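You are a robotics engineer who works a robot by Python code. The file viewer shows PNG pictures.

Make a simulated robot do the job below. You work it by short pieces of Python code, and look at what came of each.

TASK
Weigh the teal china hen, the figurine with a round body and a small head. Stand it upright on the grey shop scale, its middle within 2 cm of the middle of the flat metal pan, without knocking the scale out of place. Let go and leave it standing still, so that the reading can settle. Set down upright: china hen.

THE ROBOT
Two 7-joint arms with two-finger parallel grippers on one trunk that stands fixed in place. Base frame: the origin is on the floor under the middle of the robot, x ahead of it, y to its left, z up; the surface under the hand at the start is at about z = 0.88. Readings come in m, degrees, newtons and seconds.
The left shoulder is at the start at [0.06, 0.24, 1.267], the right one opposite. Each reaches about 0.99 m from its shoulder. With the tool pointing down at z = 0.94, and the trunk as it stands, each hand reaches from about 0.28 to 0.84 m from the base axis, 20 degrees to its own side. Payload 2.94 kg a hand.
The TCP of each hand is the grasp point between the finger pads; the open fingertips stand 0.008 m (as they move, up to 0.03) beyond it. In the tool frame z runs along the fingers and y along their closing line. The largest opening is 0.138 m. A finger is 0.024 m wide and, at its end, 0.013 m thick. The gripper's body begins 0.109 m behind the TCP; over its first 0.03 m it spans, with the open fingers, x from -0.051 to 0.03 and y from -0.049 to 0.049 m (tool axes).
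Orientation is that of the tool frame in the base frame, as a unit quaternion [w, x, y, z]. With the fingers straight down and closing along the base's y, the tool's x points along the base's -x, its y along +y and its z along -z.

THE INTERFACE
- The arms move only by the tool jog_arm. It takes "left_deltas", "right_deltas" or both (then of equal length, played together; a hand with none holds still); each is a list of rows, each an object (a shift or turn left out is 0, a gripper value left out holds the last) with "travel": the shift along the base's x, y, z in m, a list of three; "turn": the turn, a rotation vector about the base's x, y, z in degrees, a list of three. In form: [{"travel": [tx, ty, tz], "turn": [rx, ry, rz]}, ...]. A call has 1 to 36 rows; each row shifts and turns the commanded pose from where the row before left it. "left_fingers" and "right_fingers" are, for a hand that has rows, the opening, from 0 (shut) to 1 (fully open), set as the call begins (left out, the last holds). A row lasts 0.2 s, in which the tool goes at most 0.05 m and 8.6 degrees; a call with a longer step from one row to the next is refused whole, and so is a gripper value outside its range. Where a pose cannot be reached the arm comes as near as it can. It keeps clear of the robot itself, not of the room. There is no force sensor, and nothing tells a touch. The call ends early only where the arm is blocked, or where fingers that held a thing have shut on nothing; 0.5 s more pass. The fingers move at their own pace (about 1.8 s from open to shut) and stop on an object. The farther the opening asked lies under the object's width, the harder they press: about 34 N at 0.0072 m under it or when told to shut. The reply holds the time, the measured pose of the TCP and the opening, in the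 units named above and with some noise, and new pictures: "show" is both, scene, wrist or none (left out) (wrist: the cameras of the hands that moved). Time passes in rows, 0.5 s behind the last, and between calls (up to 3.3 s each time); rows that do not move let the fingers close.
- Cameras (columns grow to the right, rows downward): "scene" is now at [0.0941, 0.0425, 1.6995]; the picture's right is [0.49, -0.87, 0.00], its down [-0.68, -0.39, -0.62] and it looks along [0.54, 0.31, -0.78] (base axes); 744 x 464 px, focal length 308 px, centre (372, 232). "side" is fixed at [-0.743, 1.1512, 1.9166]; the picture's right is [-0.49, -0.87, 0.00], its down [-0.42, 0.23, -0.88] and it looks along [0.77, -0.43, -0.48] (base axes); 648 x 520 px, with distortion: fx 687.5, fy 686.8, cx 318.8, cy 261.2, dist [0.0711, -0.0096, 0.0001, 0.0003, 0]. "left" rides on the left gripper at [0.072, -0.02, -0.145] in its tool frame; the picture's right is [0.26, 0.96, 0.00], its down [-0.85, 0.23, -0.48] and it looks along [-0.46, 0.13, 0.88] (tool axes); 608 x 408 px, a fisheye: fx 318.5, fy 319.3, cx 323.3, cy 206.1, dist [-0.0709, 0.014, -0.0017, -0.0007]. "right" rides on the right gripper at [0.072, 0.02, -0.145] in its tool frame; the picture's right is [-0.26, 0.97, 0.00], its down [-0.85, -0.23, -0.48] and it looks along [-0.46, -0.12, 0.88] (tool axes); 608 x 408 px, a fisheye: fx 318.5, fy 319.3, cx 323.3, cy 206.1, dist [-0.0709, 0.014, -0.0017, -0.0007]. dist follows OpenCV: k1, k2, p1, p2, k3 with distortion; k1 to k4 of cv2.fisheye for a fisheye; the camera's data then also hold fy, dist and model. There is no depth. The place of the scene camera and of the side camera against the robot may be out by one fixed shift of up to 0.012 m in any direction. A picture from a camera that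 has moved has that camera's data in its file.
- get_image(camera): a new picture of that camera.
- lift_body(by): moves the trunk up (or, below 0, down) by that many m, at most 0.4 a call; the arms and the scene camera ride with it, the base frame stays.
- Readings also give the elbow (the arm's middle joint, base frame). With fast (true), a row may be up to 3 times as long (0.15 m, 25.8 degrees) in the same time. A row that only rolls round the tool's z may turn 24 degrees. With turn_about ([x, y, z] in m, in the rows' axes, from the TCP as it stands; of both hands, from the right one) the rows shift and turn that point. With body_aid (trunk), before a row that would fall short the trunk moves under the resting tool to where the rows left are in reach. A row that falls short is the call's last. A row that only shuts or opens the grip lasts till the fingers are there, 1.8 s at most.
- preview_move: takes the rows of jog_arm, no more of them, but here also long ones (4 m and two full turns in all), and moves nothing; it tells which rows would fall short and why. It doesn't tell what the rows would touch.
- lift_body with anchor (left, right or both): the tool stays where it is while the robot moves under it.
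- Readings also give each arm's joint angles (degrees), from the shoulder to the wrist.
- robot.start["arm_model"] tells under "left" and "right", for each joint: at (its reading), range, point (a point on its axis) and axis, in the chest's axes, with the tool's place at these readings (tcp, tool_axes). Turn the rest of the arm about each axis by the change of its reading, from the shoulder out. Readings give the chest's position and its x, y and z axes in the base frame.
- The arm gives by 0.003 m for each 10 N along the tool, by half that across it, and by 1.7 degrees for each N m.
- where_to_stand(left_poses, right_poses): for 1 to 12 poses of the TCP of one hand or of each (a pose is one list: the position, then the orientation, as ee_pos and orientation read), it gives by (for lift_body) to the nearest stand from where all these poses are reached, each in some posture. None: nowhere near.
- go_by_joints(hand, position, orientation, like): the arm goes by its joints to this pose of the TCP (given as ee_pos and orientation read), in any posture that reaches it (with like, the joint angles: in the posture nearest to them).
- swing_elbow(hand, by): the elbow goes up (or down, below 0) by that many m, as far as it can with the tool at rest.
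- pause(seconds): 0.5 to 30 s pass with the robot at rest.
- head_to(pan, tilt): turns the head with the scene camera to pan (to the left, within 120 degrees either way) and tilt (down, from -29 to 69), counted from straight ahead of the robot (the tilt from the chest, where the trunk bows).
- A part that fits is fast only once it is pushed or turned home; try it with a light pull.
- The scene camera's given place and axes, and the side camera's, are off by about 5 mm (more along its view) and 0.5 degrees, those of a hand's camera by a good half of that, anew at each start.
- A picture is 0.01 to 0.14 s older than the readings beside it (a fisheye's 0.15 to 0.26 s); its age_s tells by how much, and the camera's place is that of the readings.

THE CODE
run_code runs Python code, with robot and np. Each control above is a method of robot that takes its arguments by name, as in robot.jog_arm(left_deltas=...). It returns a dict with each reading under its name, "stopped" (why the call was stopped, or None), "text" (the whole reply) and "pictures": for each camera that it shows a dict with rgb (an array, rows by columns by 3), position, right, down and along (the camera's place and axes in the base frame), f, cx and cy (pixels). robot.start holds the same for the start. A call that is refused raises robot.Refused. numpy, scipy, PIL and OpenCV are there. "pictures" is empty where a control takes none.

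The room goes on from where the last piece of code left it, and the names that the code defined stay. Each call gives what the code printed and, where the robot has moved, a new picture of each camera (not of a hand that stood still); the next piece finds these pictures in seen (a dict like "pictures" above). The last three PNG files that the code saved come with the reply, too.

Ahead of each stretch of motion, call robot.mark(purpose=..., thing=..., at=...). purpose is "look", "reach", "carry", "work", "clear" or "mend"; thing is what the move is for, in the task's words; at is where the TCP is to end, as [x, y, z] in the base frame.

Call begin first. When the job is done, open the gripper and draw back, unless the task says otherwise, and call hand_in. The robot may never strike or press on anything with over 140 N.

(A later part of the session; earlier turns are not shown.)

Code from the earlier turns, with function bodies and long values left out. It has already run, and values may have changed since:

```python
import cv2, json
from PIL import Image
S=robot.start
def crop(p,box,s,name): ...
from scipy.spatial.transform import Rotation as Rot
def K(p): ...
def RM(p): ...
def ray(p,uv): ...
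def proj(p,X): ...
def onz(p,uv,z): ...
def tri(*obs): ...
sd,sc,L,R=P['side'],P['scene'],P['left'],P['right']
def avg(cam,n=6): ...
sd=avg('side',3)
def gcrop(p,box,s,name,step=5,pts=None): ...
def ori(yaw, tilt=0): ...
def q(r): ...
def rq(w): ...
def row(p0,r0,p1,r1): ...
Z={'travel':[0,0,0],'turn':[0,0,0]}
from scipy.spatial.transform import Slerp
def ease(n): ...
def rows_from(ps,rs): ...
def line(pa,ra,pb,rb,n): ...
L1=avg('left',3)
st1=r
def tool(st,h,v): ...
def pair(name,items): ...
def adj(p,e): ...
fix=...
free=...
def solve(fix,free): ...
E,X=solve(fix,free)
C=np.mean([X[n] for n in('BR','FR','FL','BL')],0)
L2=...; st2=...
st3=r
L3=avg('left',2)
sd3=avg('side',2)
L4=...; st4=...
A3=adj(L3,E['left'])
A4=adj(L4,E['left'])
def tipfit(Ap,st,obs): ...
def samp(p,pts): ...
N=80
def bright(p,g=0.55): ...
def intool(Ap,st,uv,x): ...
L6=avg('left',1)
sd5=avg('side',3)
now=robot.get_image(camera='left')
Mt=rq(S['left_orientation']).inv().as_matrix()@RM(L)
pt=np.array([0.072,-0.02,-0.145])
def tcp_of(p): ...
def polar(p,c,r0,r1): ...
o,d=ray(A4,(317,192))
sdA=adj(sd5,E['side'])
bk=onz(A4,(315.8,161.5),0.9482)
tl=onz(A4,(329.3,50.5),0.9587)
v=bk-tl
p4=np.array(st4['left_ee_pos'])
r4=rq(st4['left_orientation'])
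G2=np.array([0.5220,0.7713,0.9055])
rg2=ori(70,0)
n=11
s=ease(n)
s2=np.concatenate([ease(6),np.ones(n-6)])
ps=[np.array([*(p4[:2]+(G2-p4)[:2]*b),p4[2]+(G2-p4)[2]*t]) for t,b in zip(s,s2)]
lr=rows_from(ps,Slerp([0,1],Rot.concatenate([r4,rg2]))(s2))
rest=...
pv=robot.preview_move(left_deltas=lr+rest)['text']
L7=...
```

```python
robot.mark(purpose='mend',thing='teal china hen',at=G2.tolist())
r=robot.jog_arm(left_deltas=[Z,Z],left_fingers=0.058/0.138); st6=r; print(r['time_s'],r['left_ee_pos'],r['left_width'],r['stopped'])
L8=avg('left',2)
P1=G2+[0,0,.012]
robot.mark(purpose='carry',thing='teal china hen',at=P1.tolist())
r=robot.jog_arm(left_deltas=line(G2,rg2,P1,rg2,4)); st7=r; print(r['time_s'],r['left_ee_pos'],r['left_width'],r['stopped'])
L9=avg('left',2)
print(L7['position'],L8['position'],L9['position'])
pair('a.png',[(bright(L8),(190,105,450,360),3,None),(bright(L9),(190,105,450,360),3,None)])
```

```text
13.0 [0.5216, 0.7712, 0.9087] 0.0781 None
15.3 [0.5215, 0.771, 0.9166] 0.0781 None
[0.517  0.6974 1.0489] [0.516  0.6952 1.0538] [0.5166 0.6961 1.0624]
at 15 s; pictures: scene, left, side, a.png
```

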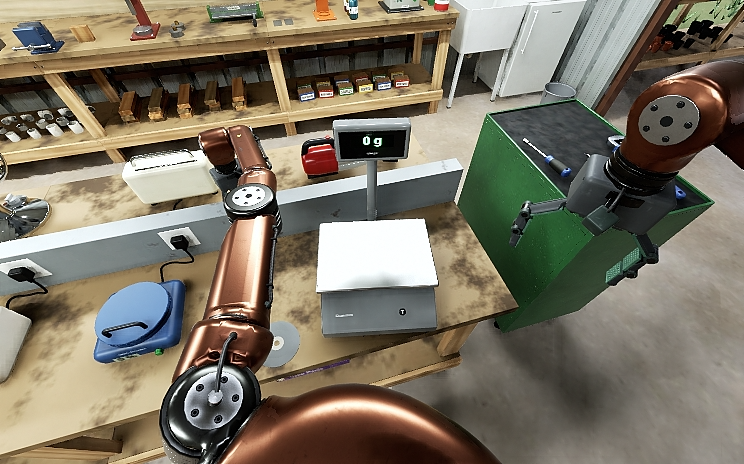

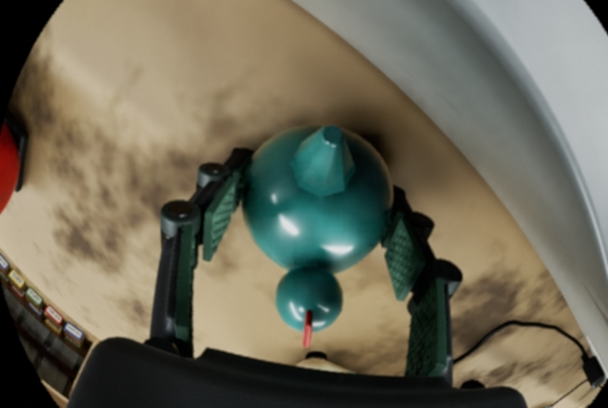

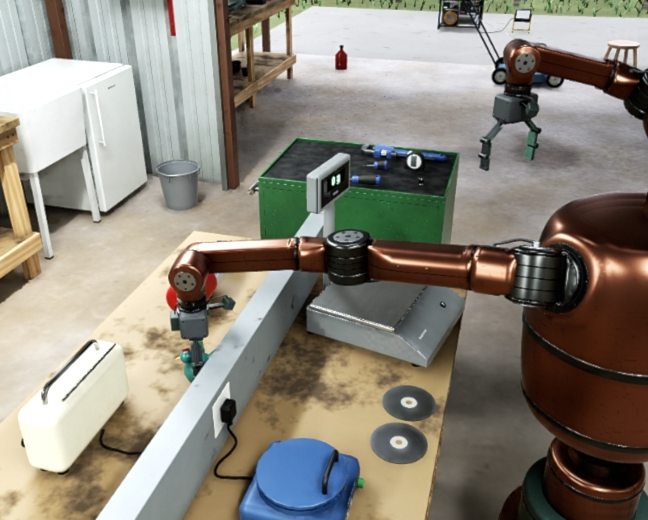

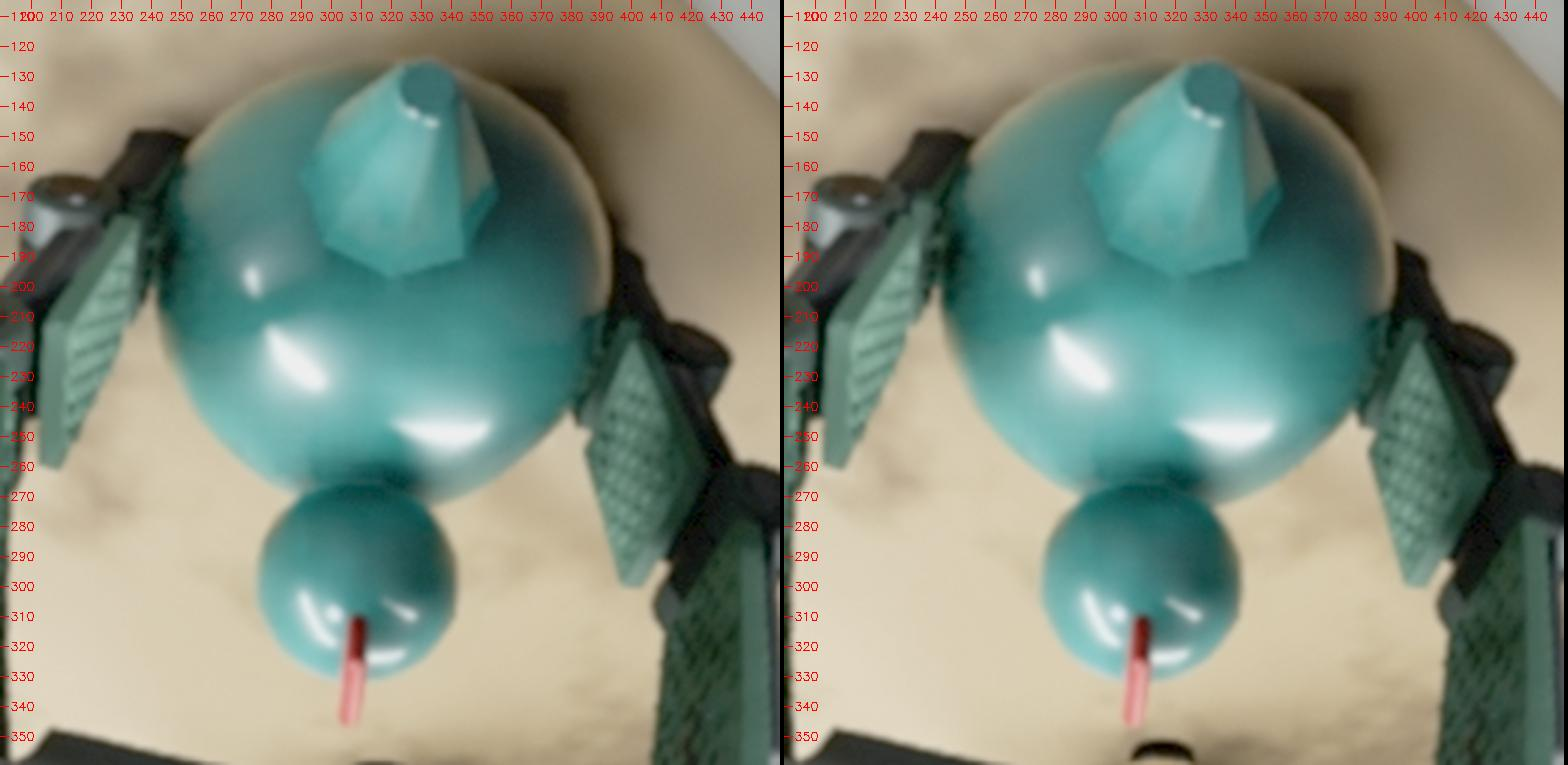

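```python
UP=np.array([0.521,0.770,1.10])
robot.mark(purpose='carry',thing='teal china hen',at=UP.tolist())
r=robot.jog_arm(left_deltas=line(P1,rg2,UP,rg2,14)); st8=r; print(r['text'])
L10=avg('left',2); sd10=avg('side',2)
pair('a.png',[(bright(L9),(190,105,450,360),3,None),(bright(L10),(190,105,450,360),3,None)])
gcrop(sd10,(150,265,230,345),12,'b.png',5)
```

```text
time_s: 18.5
left_ee_pos: [0.5214, 0.7702, 1.098]
left_orientation: [-0.002, -0.572, 0.82, -0.001]
left_width: 0.0781
left_joint angles: [90.4, 51.1, 103.3, 23.5, -90.6, -97.9, 13.8]
left_elbow: [0.3574, 0.4673, 1.3072]
right_ee_pos: [0.5033, -0.0934, 1.2749]
right_orientation: [-0.001, 0.0, 1.0, 0.0]
right_width: 0.1381
right_joint angles: [113.3, 54.7, -76.0, 84.8, -64.1, 103.1, -122.4]
right_elbow: [0.3547, -0.399, 1.4406]
left joints allow a turn about the tool's z of: [180.0, -150.0]
trunk travel left (down, up): [-0.41, 0.324]
chest position: [0.0197, 0.0013, 1.2417]
chest axes: [[0.9987, 0.0, -0.0508], [0.0, 1.0, -0.0004], [0.0508, 0.0004, 0.9987]]
head pan, tilt: [29.7, 51.6]
at 19 s; pictures: scene, left, side, a.png, b.png
```

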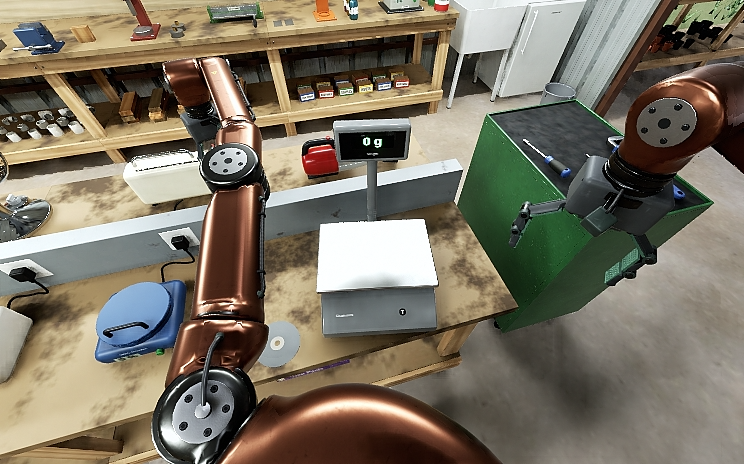

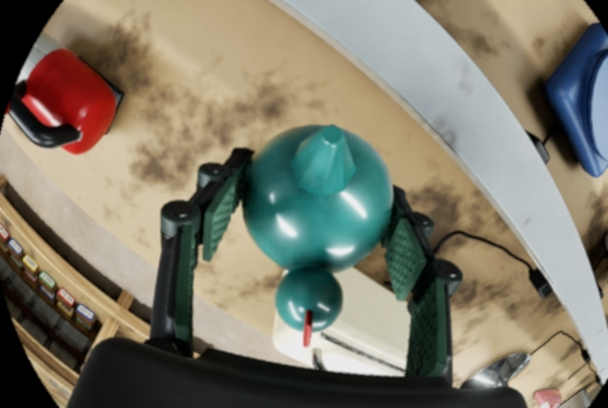

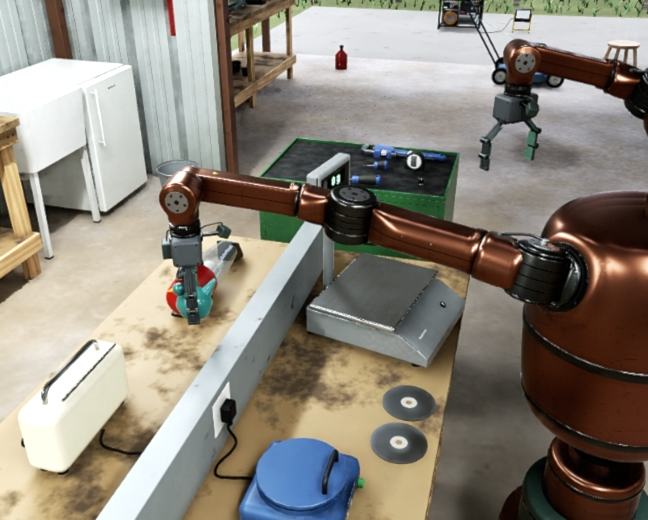

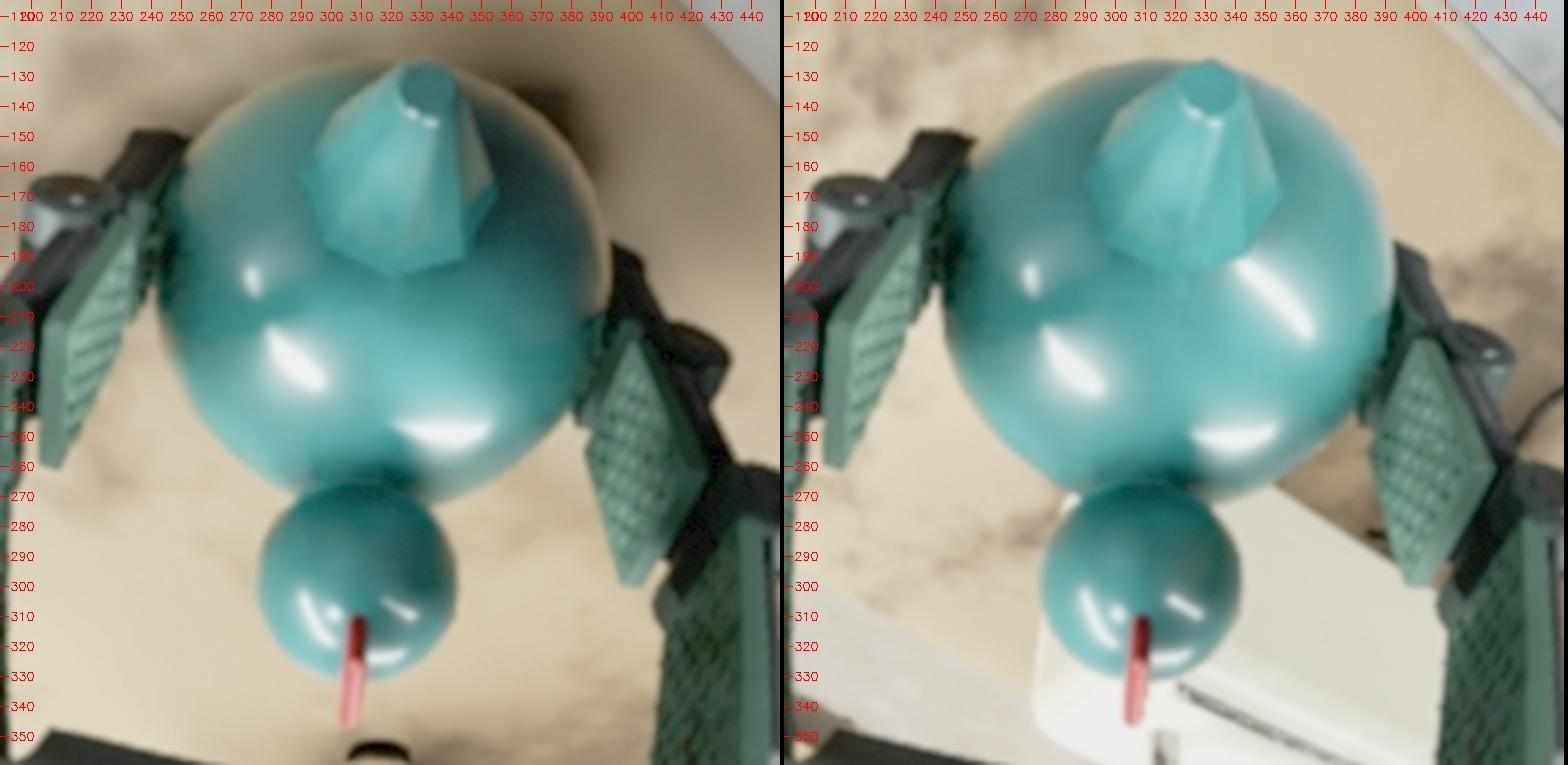

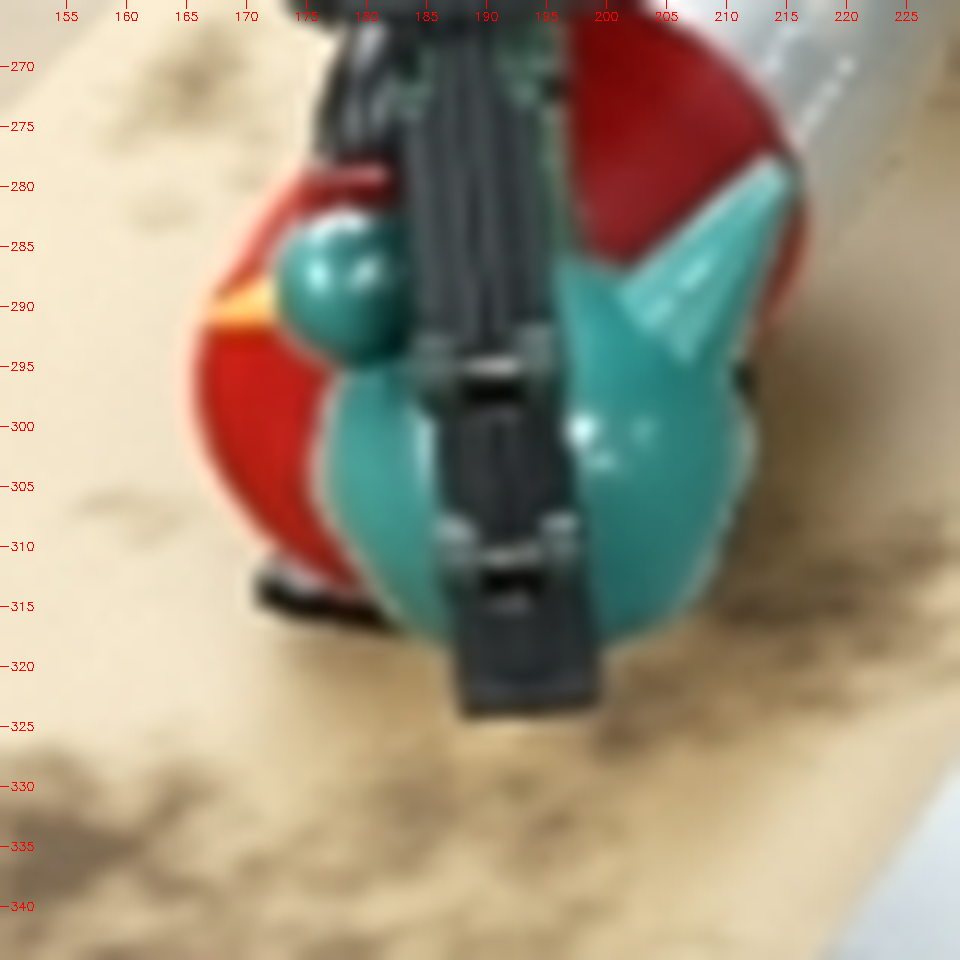

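```python
HV=np.array([C[0],C[1],1.032]); rp=ori(33,0)
cp=np.array([UP,[0.45,0.60,1.11],[0.385,0.29,1.085],HV])
tt=np.linspace(0,1,400)[:,None]
B=(1-tt)**3*cp[0]+3*(1-tt)**2*tt*cp[1]+3*(1-tt)*tt**2*cp[2]+tt**3*cp[3]
al=np.r_[0,np.cumsum(np.linalg.norm(np.diff(B,axis=0),axis=1))]
s=ease(25); ps=np.array([np.interp(s*al[-1],al,B[:,k]) for k in range(3)]).T
dl=np.linspace([0.5976,0.4115],[0.694,0.267],30)
print('len',al[-1],'display gap',min(np.linalg.norm(dl-b[:2],axis=1).min() for b in B),'z over wall',B[(B[:,:2].sum(1)>1.0)][:,2].min())
lr=rows_from(ps,Slerp([0,1],Rot.concatenate([rg2,rp]))(s))
pv=robot.preview_move(left_deltas=lr+[{'travel':[0,0,-.025]},{'travel':[0,0,.12]}])['text'];print(pv)
if pv.startswith('every'):
    robot.mark(purpose='carry',thing='teal china hen',at=HV.tolist())
    r=robot.jog_arm(left_deltas=lr); st9=r; print(r['text'])
    L11=avg('left',2); sd11=avg('side',2); sc11=avg('scene',2); R11=avg('right',2)
    gcrop(L11,(0,0,608,408),2,'a.png',50)
    gcrop(sd11,(295,215,475,375),6,'b.png',10)
    gcrop(R11,(400,0,608,200),5,'c.png',10)
```

```text
len 0.5618281382744761 display gap 0.12746074794026735 z over wall 1.0970384202602979
every row is in reach
time_s: 24.2
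left_ee_pos: [0.5373, 0.2701, 1.0315]
left_orientation: [0.001, -0.286, 0.958, 0.0]
left_width: 0.0781
left_joint angles: [119.5, -22.7, 125.0, 96.2, -97.4, -84.3, -15.3]
left_elbow: [0.3361, -0.0111, 1.3175]
right_ee_pos: [0.5045, -0.0939, 1.2738]
right_orientation: [-0.001, 0.0, 1.0, 0.0]
right_width: 0.1381
right_joint angles: [113.4, 54.8, -75.9, 84.8, -64.1, 103.2, -122.5]
right_elbow: [0.3558, -0.3958, 1.4398]
left joints allow a turn about the tool's z of: [160.0, -180.0]
trunk travel left (down, up): [-0.41, 0.324]
chest position: [0.0185, -0.0, 1.2413]
chest axes: [[0.9987, 0.0, -0.0513], [0.0, 1.0, 0.0], [0.0513, 0.0, 0.9987]]
head pan, tilt: [29.7, 51.6]
at 24 s; pictures: scene, left, side, a.png, b.png, c.png
```

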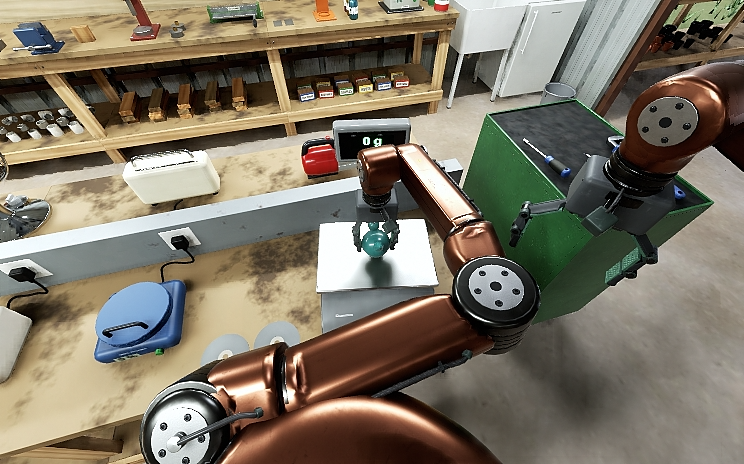

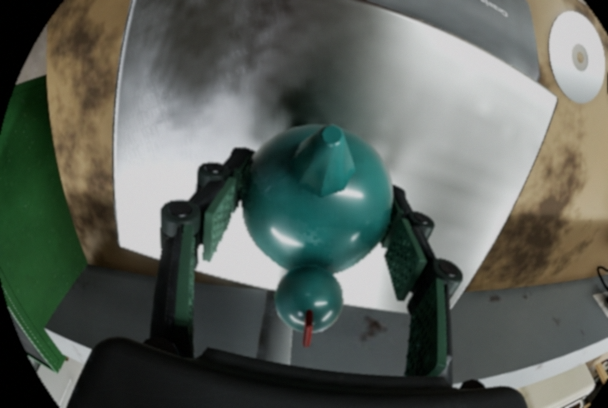

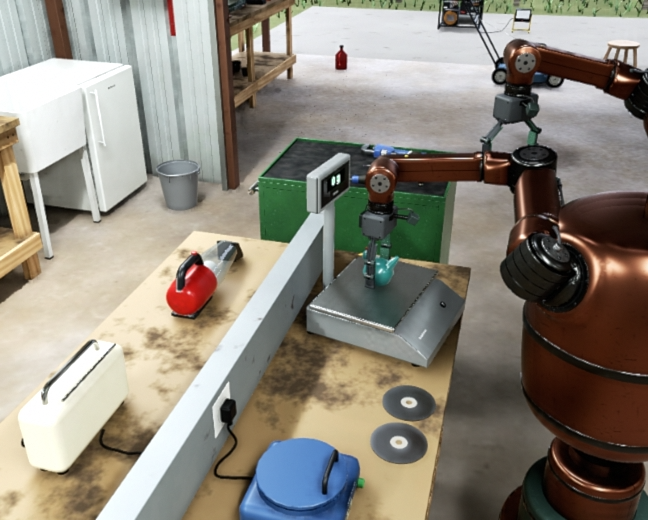

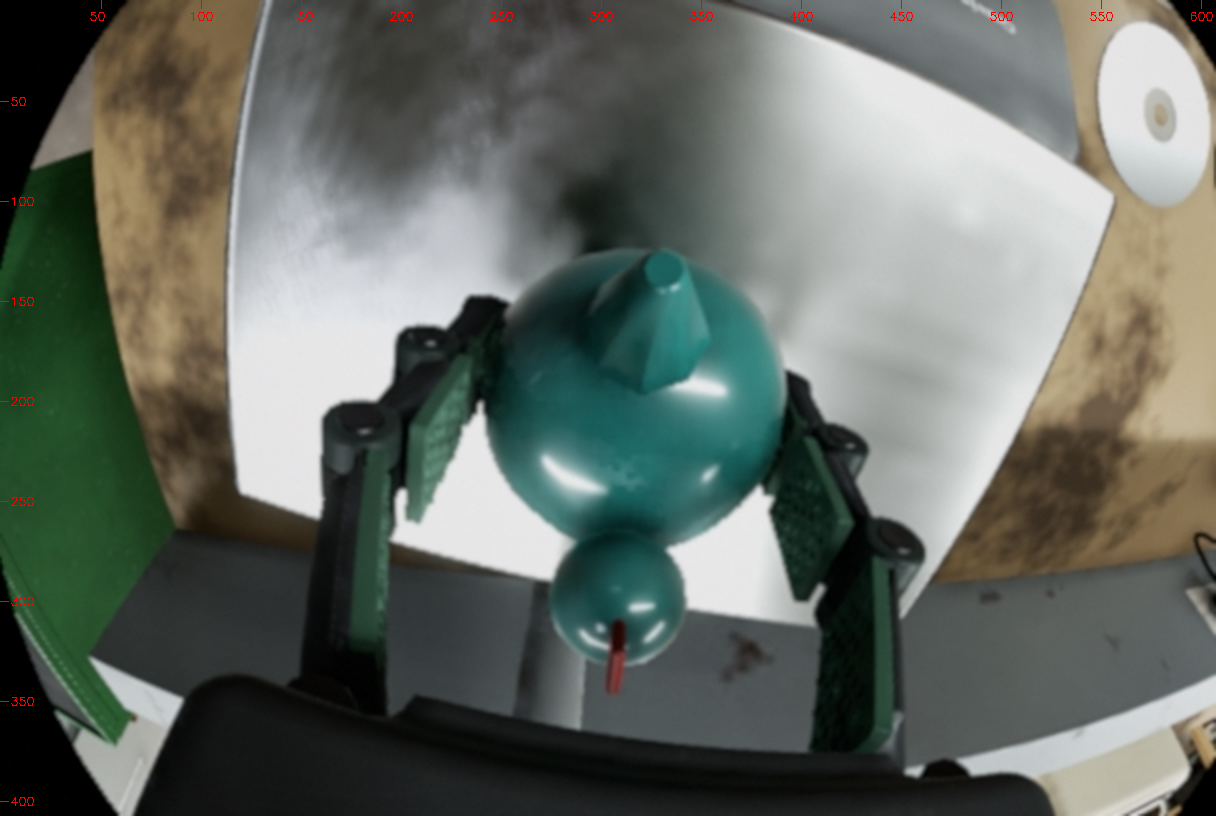

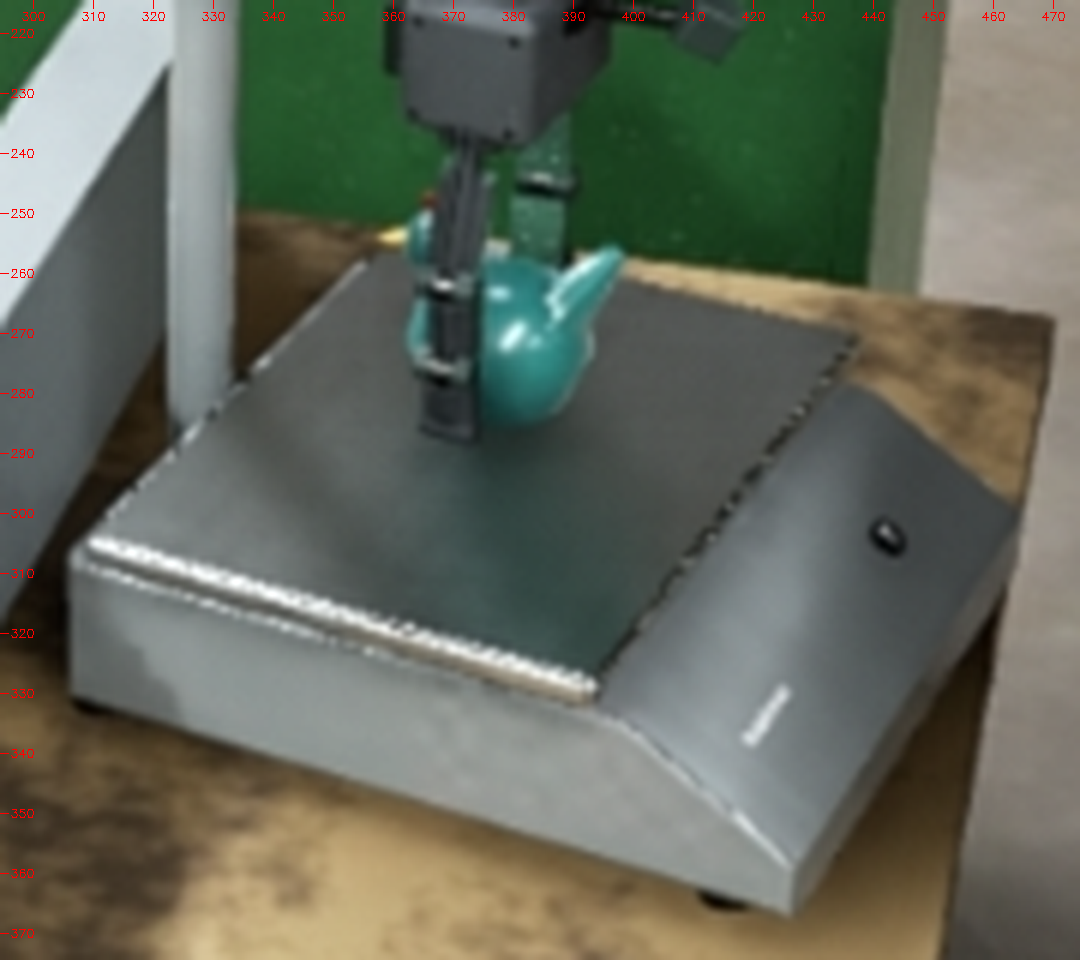

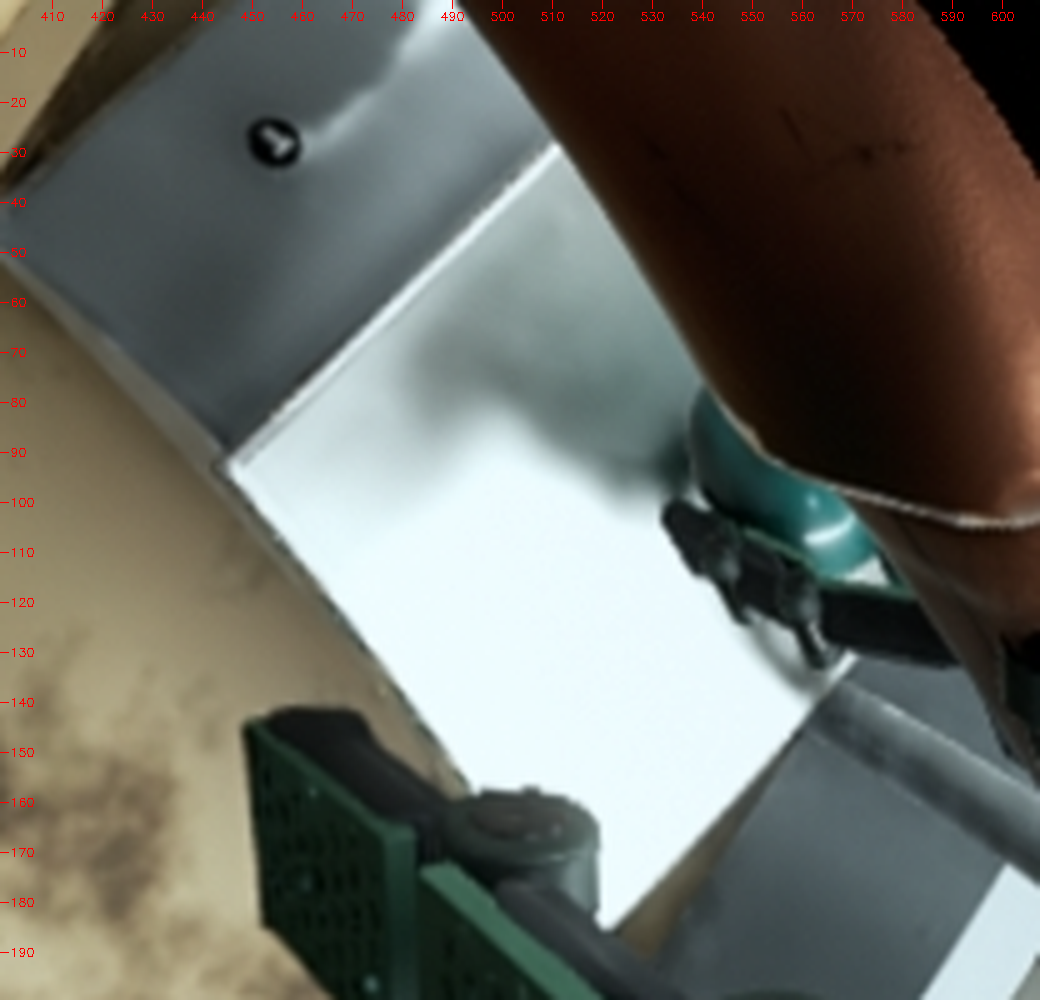

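```python
A11=adj(L11,E['left'])
for z in (0.98,0.985,0.99):
    a_,b_=onz(A11,(556.5,98),z),onz(A11,(119,246),z); print(z,a_,b_,(a_+b_)/2,np.linalg.norm(a_-b_))
print(np.linalg.norm(X['FL']-X['BR']))
f2={k:list(v) for k,v in free.items()}
f2['FL'].append(('left',L11,(556.5,98)));f2['BR']+= [('left',L11,(119,246)),('right',R11,(521,186.5))];f2['FR'].append(('right',R11,(445,93)));f2['mark'].append(('left',L11,(373,327)))
f2['tail2']=[('left',L11,(331.5,134)),('side',sd11,(397,256.8))]
f2['body2']=[('left',L11,(317.5,199.5)),('side',sd11,(378,271.5))]
E2,X2=solve(fix,f2)
C2=np.mean([X2[n] for n in('BR','FR','FL','BL')],0);print(C2,X2['body2'],X2['tail2'],X2['tail'],X2['body'],X2['tc'])
# bench height near the scale from the two left-camera views
AL=adj(L,E['left'])
for cx_,cy_ in ((0.45,0.53),(0.38,0.50)):
  out=[]
  for z in np.arange(0.86,0.9,0.001):
    gx,gy=np.meshgrid(np.linspace(-.03,.03,N)+cx_,np.linspace(-.03,.03,N)+cy_+.04);pts=np.c_[gx.ravel(),gy.ravel(),np.full(N*N,z)]
    i1,i2=samp(AL,pts),samp(A11,pts)
    f=lambda i:(cv2.GaussianBlur(i,(0,0),2)-cv2.GaussianBlur(i,(0,0),8)).ravel()
    out.append((np.corrcoef(f(i1),f(i2))[0,1],z))
  print(max(out))
```

```text
0.98 [0.3558 0.3472 0.98  ] [0.7253 0.202  0.98  ] [0.5405 0.2746 0.98  ] 0.3970295677180106
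0.985 [0.3591 0.3439 0.985 ] [0.7192 0.2023 0.985 ] [0.5391 0.2731 0.985 ] 0.38691421990177044
0.99 [0.3624 0.3406 0.99  ] [0.713  0.2027 0.99  ] [0.5377 0.2716 0.99  ] 0.37679887208553015
0.3829792945960175
rms 0.7876232656931471 max 4.824958323927433 ztip 0.004359319817362903
[0.5375 0.2722 0.987 ] [0.5362 0.2708 1.0325] [0.4999 0.2378 1.0833] [0.5123 0.7419 0.9597] [0.5286 0.7893 0.9075] [ 0.6333 -0.1367  0.8834]
(np.float64(0.9248611354560214), np.float64(0.884))
(np.float64(0.9297033719354649), np.float64(0.884))
at 24 s; pictures: none, as the robot has not moved
```

```python
PL=np.array([0.5388,0.2725,1.0115])
robot.mark(purpose='carry',thing='teal china hen',at=PL.tolist())
r=robot.jog_arm(left_deltas=line(HV,rp,PL,rp,6)); print(r['text'])
L12=avg('left',1); sd12=avg('side',1); sc12=avg('scene',1)
gcrop(sc12,(310,110,445,300),5,'a.png',10)
gcrop(sd12,(295,150,475,340),5,'b.png',10)
```

```text
time_s: 25.5
left_ee_pos: [0.5387, 0.2724, 1.0118]
left_orientation: [0.0, -0.286, 0.958, 0.0]
left_width: 0.0781
left_joint angles: [117.7, -23.0, 125.4, 96.1, -96.0, -83.0, -15.6]
left_elbow: [0.3352, -0.0091, 1.3081]
right_ee_pos: [0.5045, -0.0939, 1.2738]
right_orientation: [-0.001, 0.0, 1.0, 0.0]
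right_width: 0.1381
right_joint angles: [113.4, 54.7, -75.9, 84.8, -64.1, 103.2, -122.4]
right_elbow: [0.3558, -0.3958, 1.4398]
left joints allow a turn about the tool's z of: [160.0, -180.0]
trunk travel left (down, up): [-0.41, 0.324]
chest position: [0.0186, -0.0001, 1.2413]
chest axes: [[0.9987, 0.0, -0.0514], [0.0, 1.0, 0.0002], [0.0514, -0.0002, 0.9987]]
head pan, tilt: [29.7, 51.6]
at 26 s; pictures: scene, left, side, a.png, b.png
```

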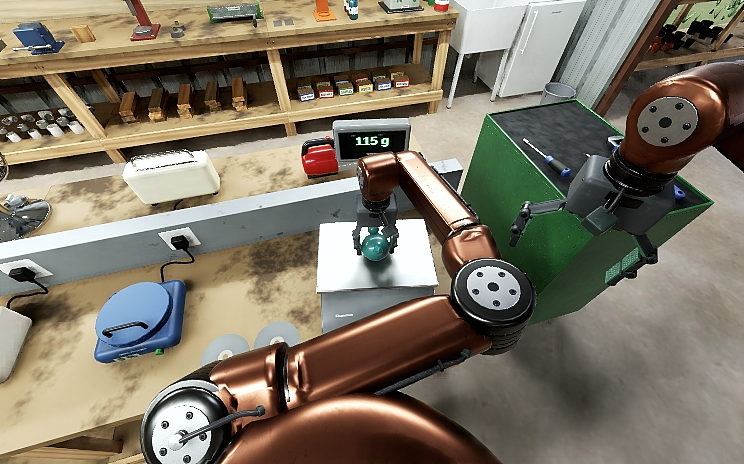

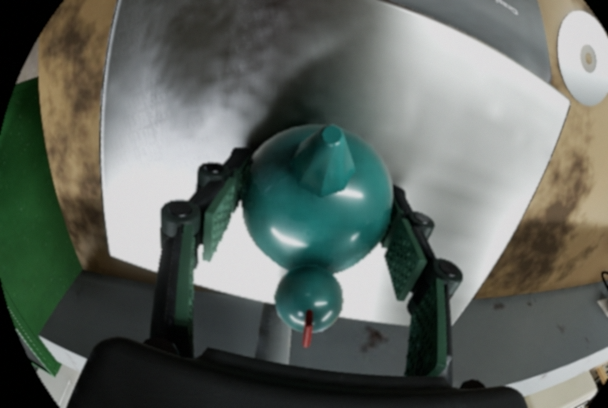

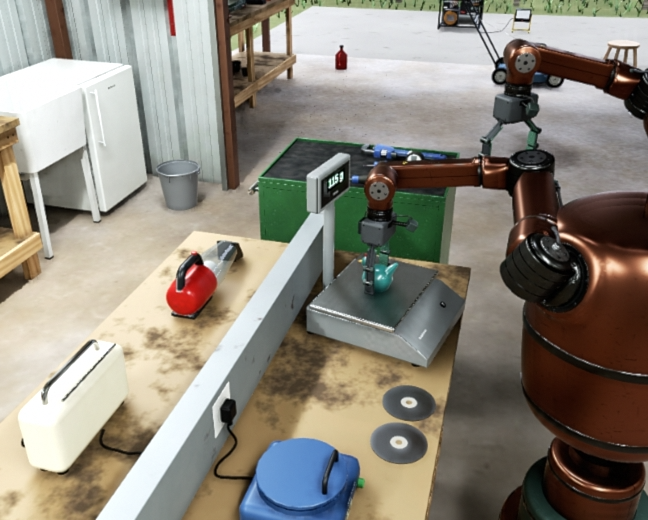

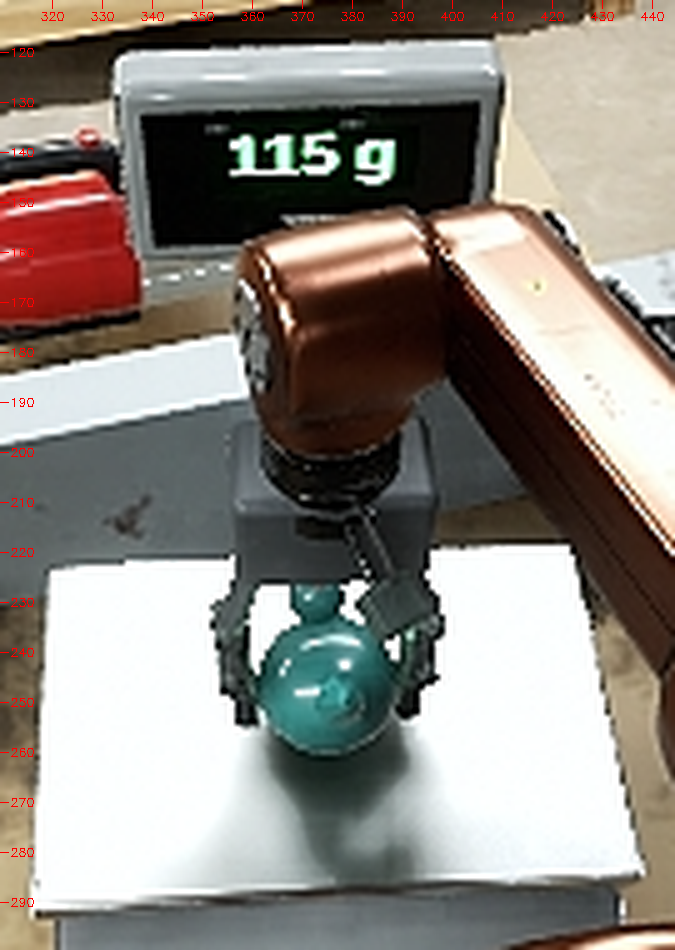

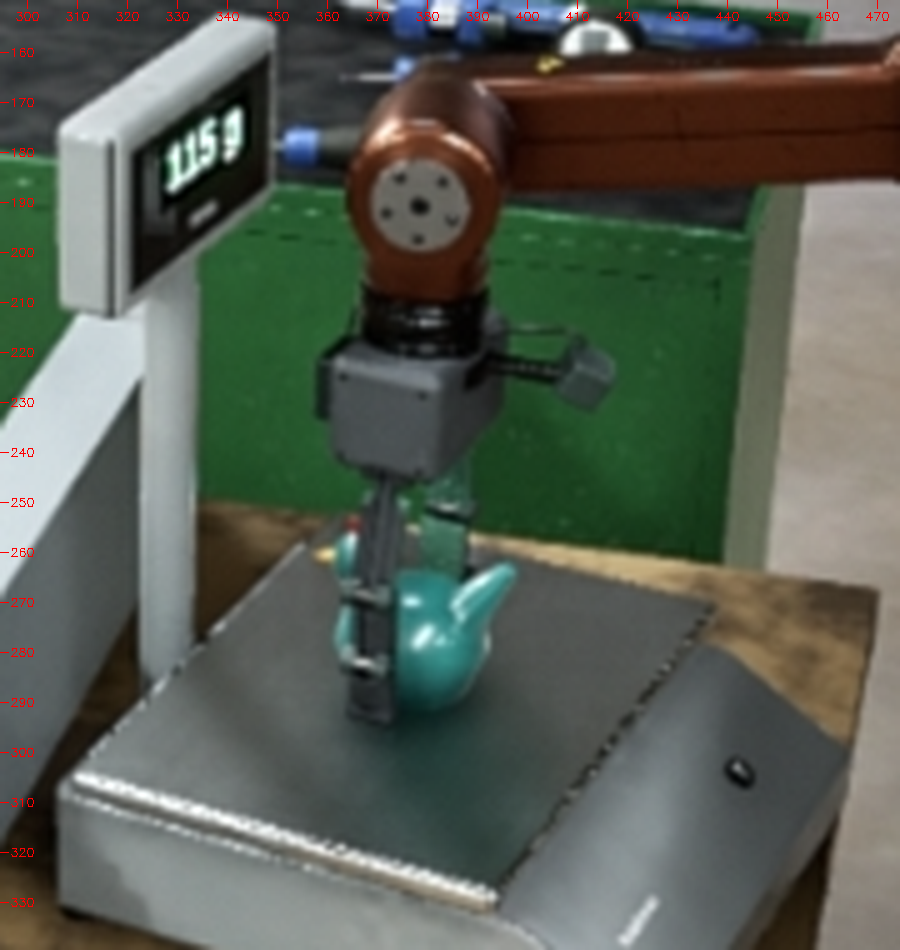

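```python
END=np.array([0.45,0.32,1.20])
cp=np.array([PL,PL+[0,0,.13],PL+[0,0,.18],END])
s=ease(11)[:,None]
ps=(1-s)**3*cp[0]+3*(1-s)**2*s*cp[1]+3*(1-s)*s**2*cp[2]+s**3*cp[3]
print(ps)
lr=rows_from(ps,[rp]*len(ps))
print(max(np.linalg.norm(x['travel']) for x in lr))
pv=robot.preview_move(left_deltas=lr)['text'];print(pv)
if pv.startswith('every'):
    robot.mark(purpose='clear',thing='teal china hen',at=END.tolist())
    r=robot.jog_arm(left_deltas=[Z],left_fingers=0.85); print(r['left_width'])
    if r['left_width']>0.105:
        r=robot.jog_arm(left_deltas=lr); print(r['text'])
```

```text
[[0.5388 0.2725 1.0115]
 [0.5388 0.2725 1.0205]
 [0.5387 0.2725 1.0437]
 [0.5383 0.2728 1.0749]
 [0.5364 0.2738 1.1081]
 [0.5316 0.2763 1.1383]
 [0.5225 0.2812 1.1626]
 [0.5084 0.2888 1.18  ]
 [0.4903 0.2984 1.191 ]
 [0.4713 0.3086 1.1968]
 [0.4561 0.3168 1.1993]
 [0.45   0.32   1.2   ]]
0.03320526716713706
every row is in reach
0.1169
time_s: 29.5
left_ee_pos: [0.4503, 0.3192, 1.1981]
left_orientation: [0.0, -0.286, 0.958, -0.001]
left_width: 0.1169
left_joint angles: [133.0, -15.9, 116.5, 105.0, -113.1, -95.5, -27.6]
left_elbow: [0.3184, 0.003, 1.4102]
right_ee_pos: [0.5044, -0.0938, 1.2739]
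right_orientation: [-0.001, 0.0, 1.0, 0.0]
right_width: 0.1381
right_joint angles: [113.6, 54.7, -75.9, 84.6, -64.0, 103.3, -122.5]
right_elbow: [0.3558, -0.3958, 1.4398]
left joints allow a turn about the tool's z of: [150.0, -200.0]
trunk travel left (down, up): [-0.41, 0.324]
chest position: [0.0198, -0.0004, 1.2389]
chest axes: [[0.9986, 0.0, -0.052], [0.0, 1.0, 0.0001], [0.052, -0.0001, 0.9986]]
head pan, tilt: [29.7, 51.6]
at 29 s; pictures: scene, left, side
```

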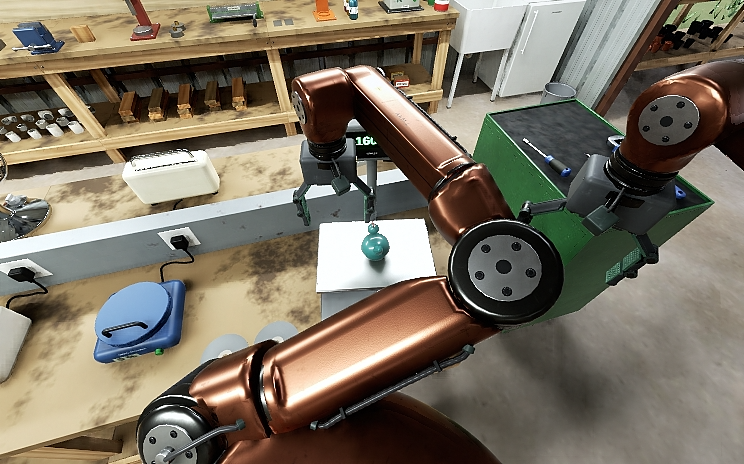

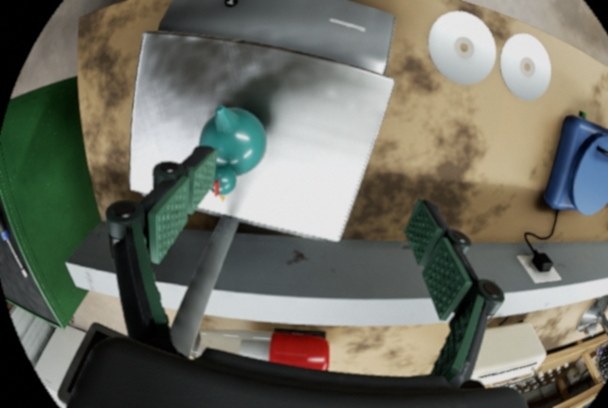

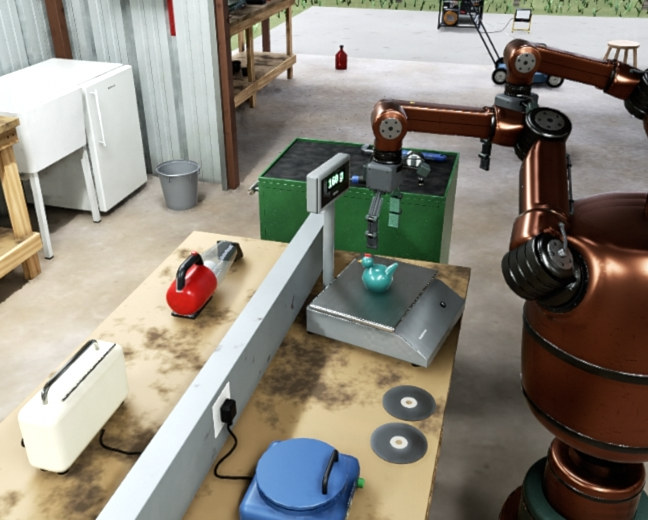

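```python
robot.pause(seconds=2)
L13=avg('left',2); sd13=avg('side',2); sc13=avg('scene',2)
A13=adj(L13,E2['left'])
b=tri((A13,(233,141)),(adj(sd13,E2['side']),(377,278)),(adj(sc13,E2['scene']),(375,246)));print(b,C2,np.linalg.norm((b[0]-C2)[:2]))
print([onz(A13,u,0.986) for u in [(144,32),(393,79),(339,241),(131,190)]],np.mean([onz(A13,u,0.986) for u in [(144,32),(393,79),(339,241),(131,190)]],0))
pair('a.png',[(sd,(295,150,475,375),4,None),(sd13,(295,150,475,375),4,None)])
```

```text
(array([0.5373, 0.2713, 1.0123]), [0.0015, 0.0001, 0.0015]) [0.5375 0.2722 0.987 ] 0.0009408159353239669
[array([0.5272, 0.0812, 0.986 ]), array([0.3578, 0.3423, 0.986 ]), array([0.5454, 0.4662, 0.986 ]), array([0.716 , 0.2041, 0.986 ])] [0.5366 0.2734 0.986 ]
at 31 s; pictures: scene, side, a.png
```

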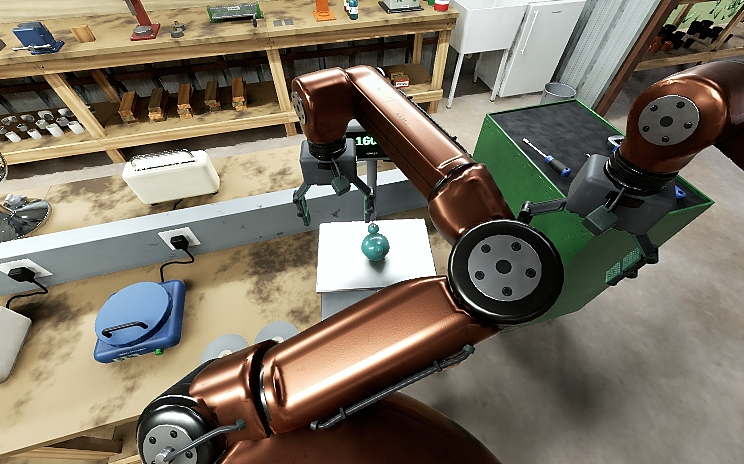

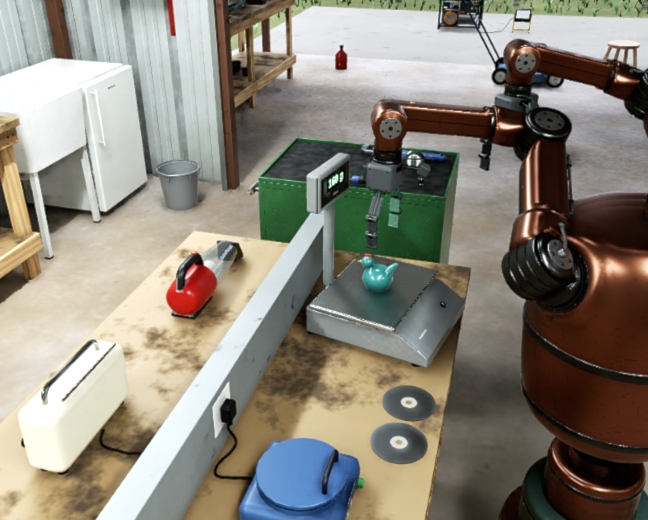

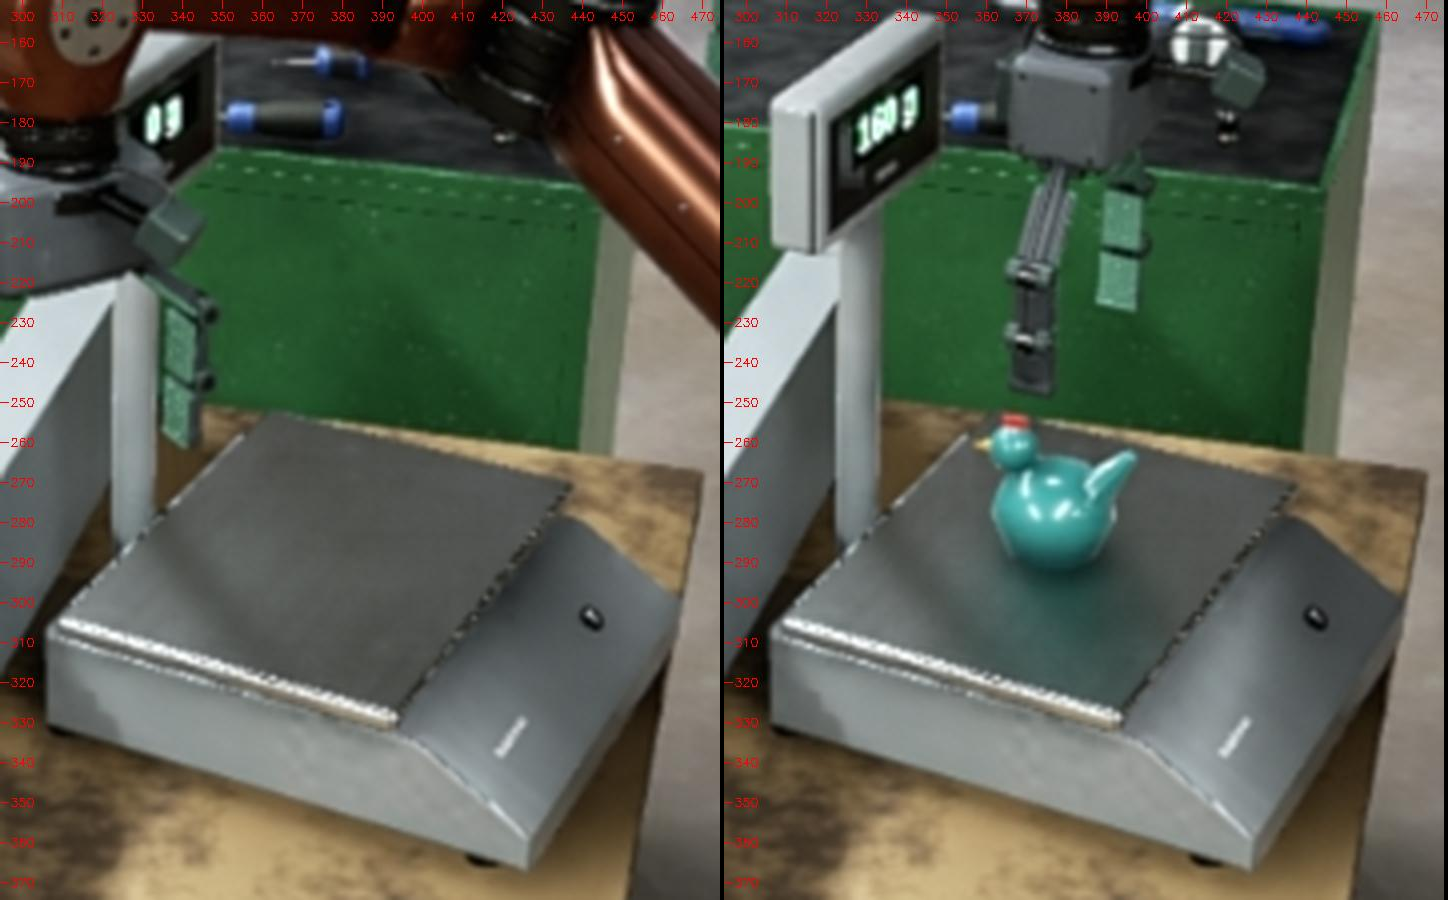

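Request:
hand_in()

```text
Handed in.
```

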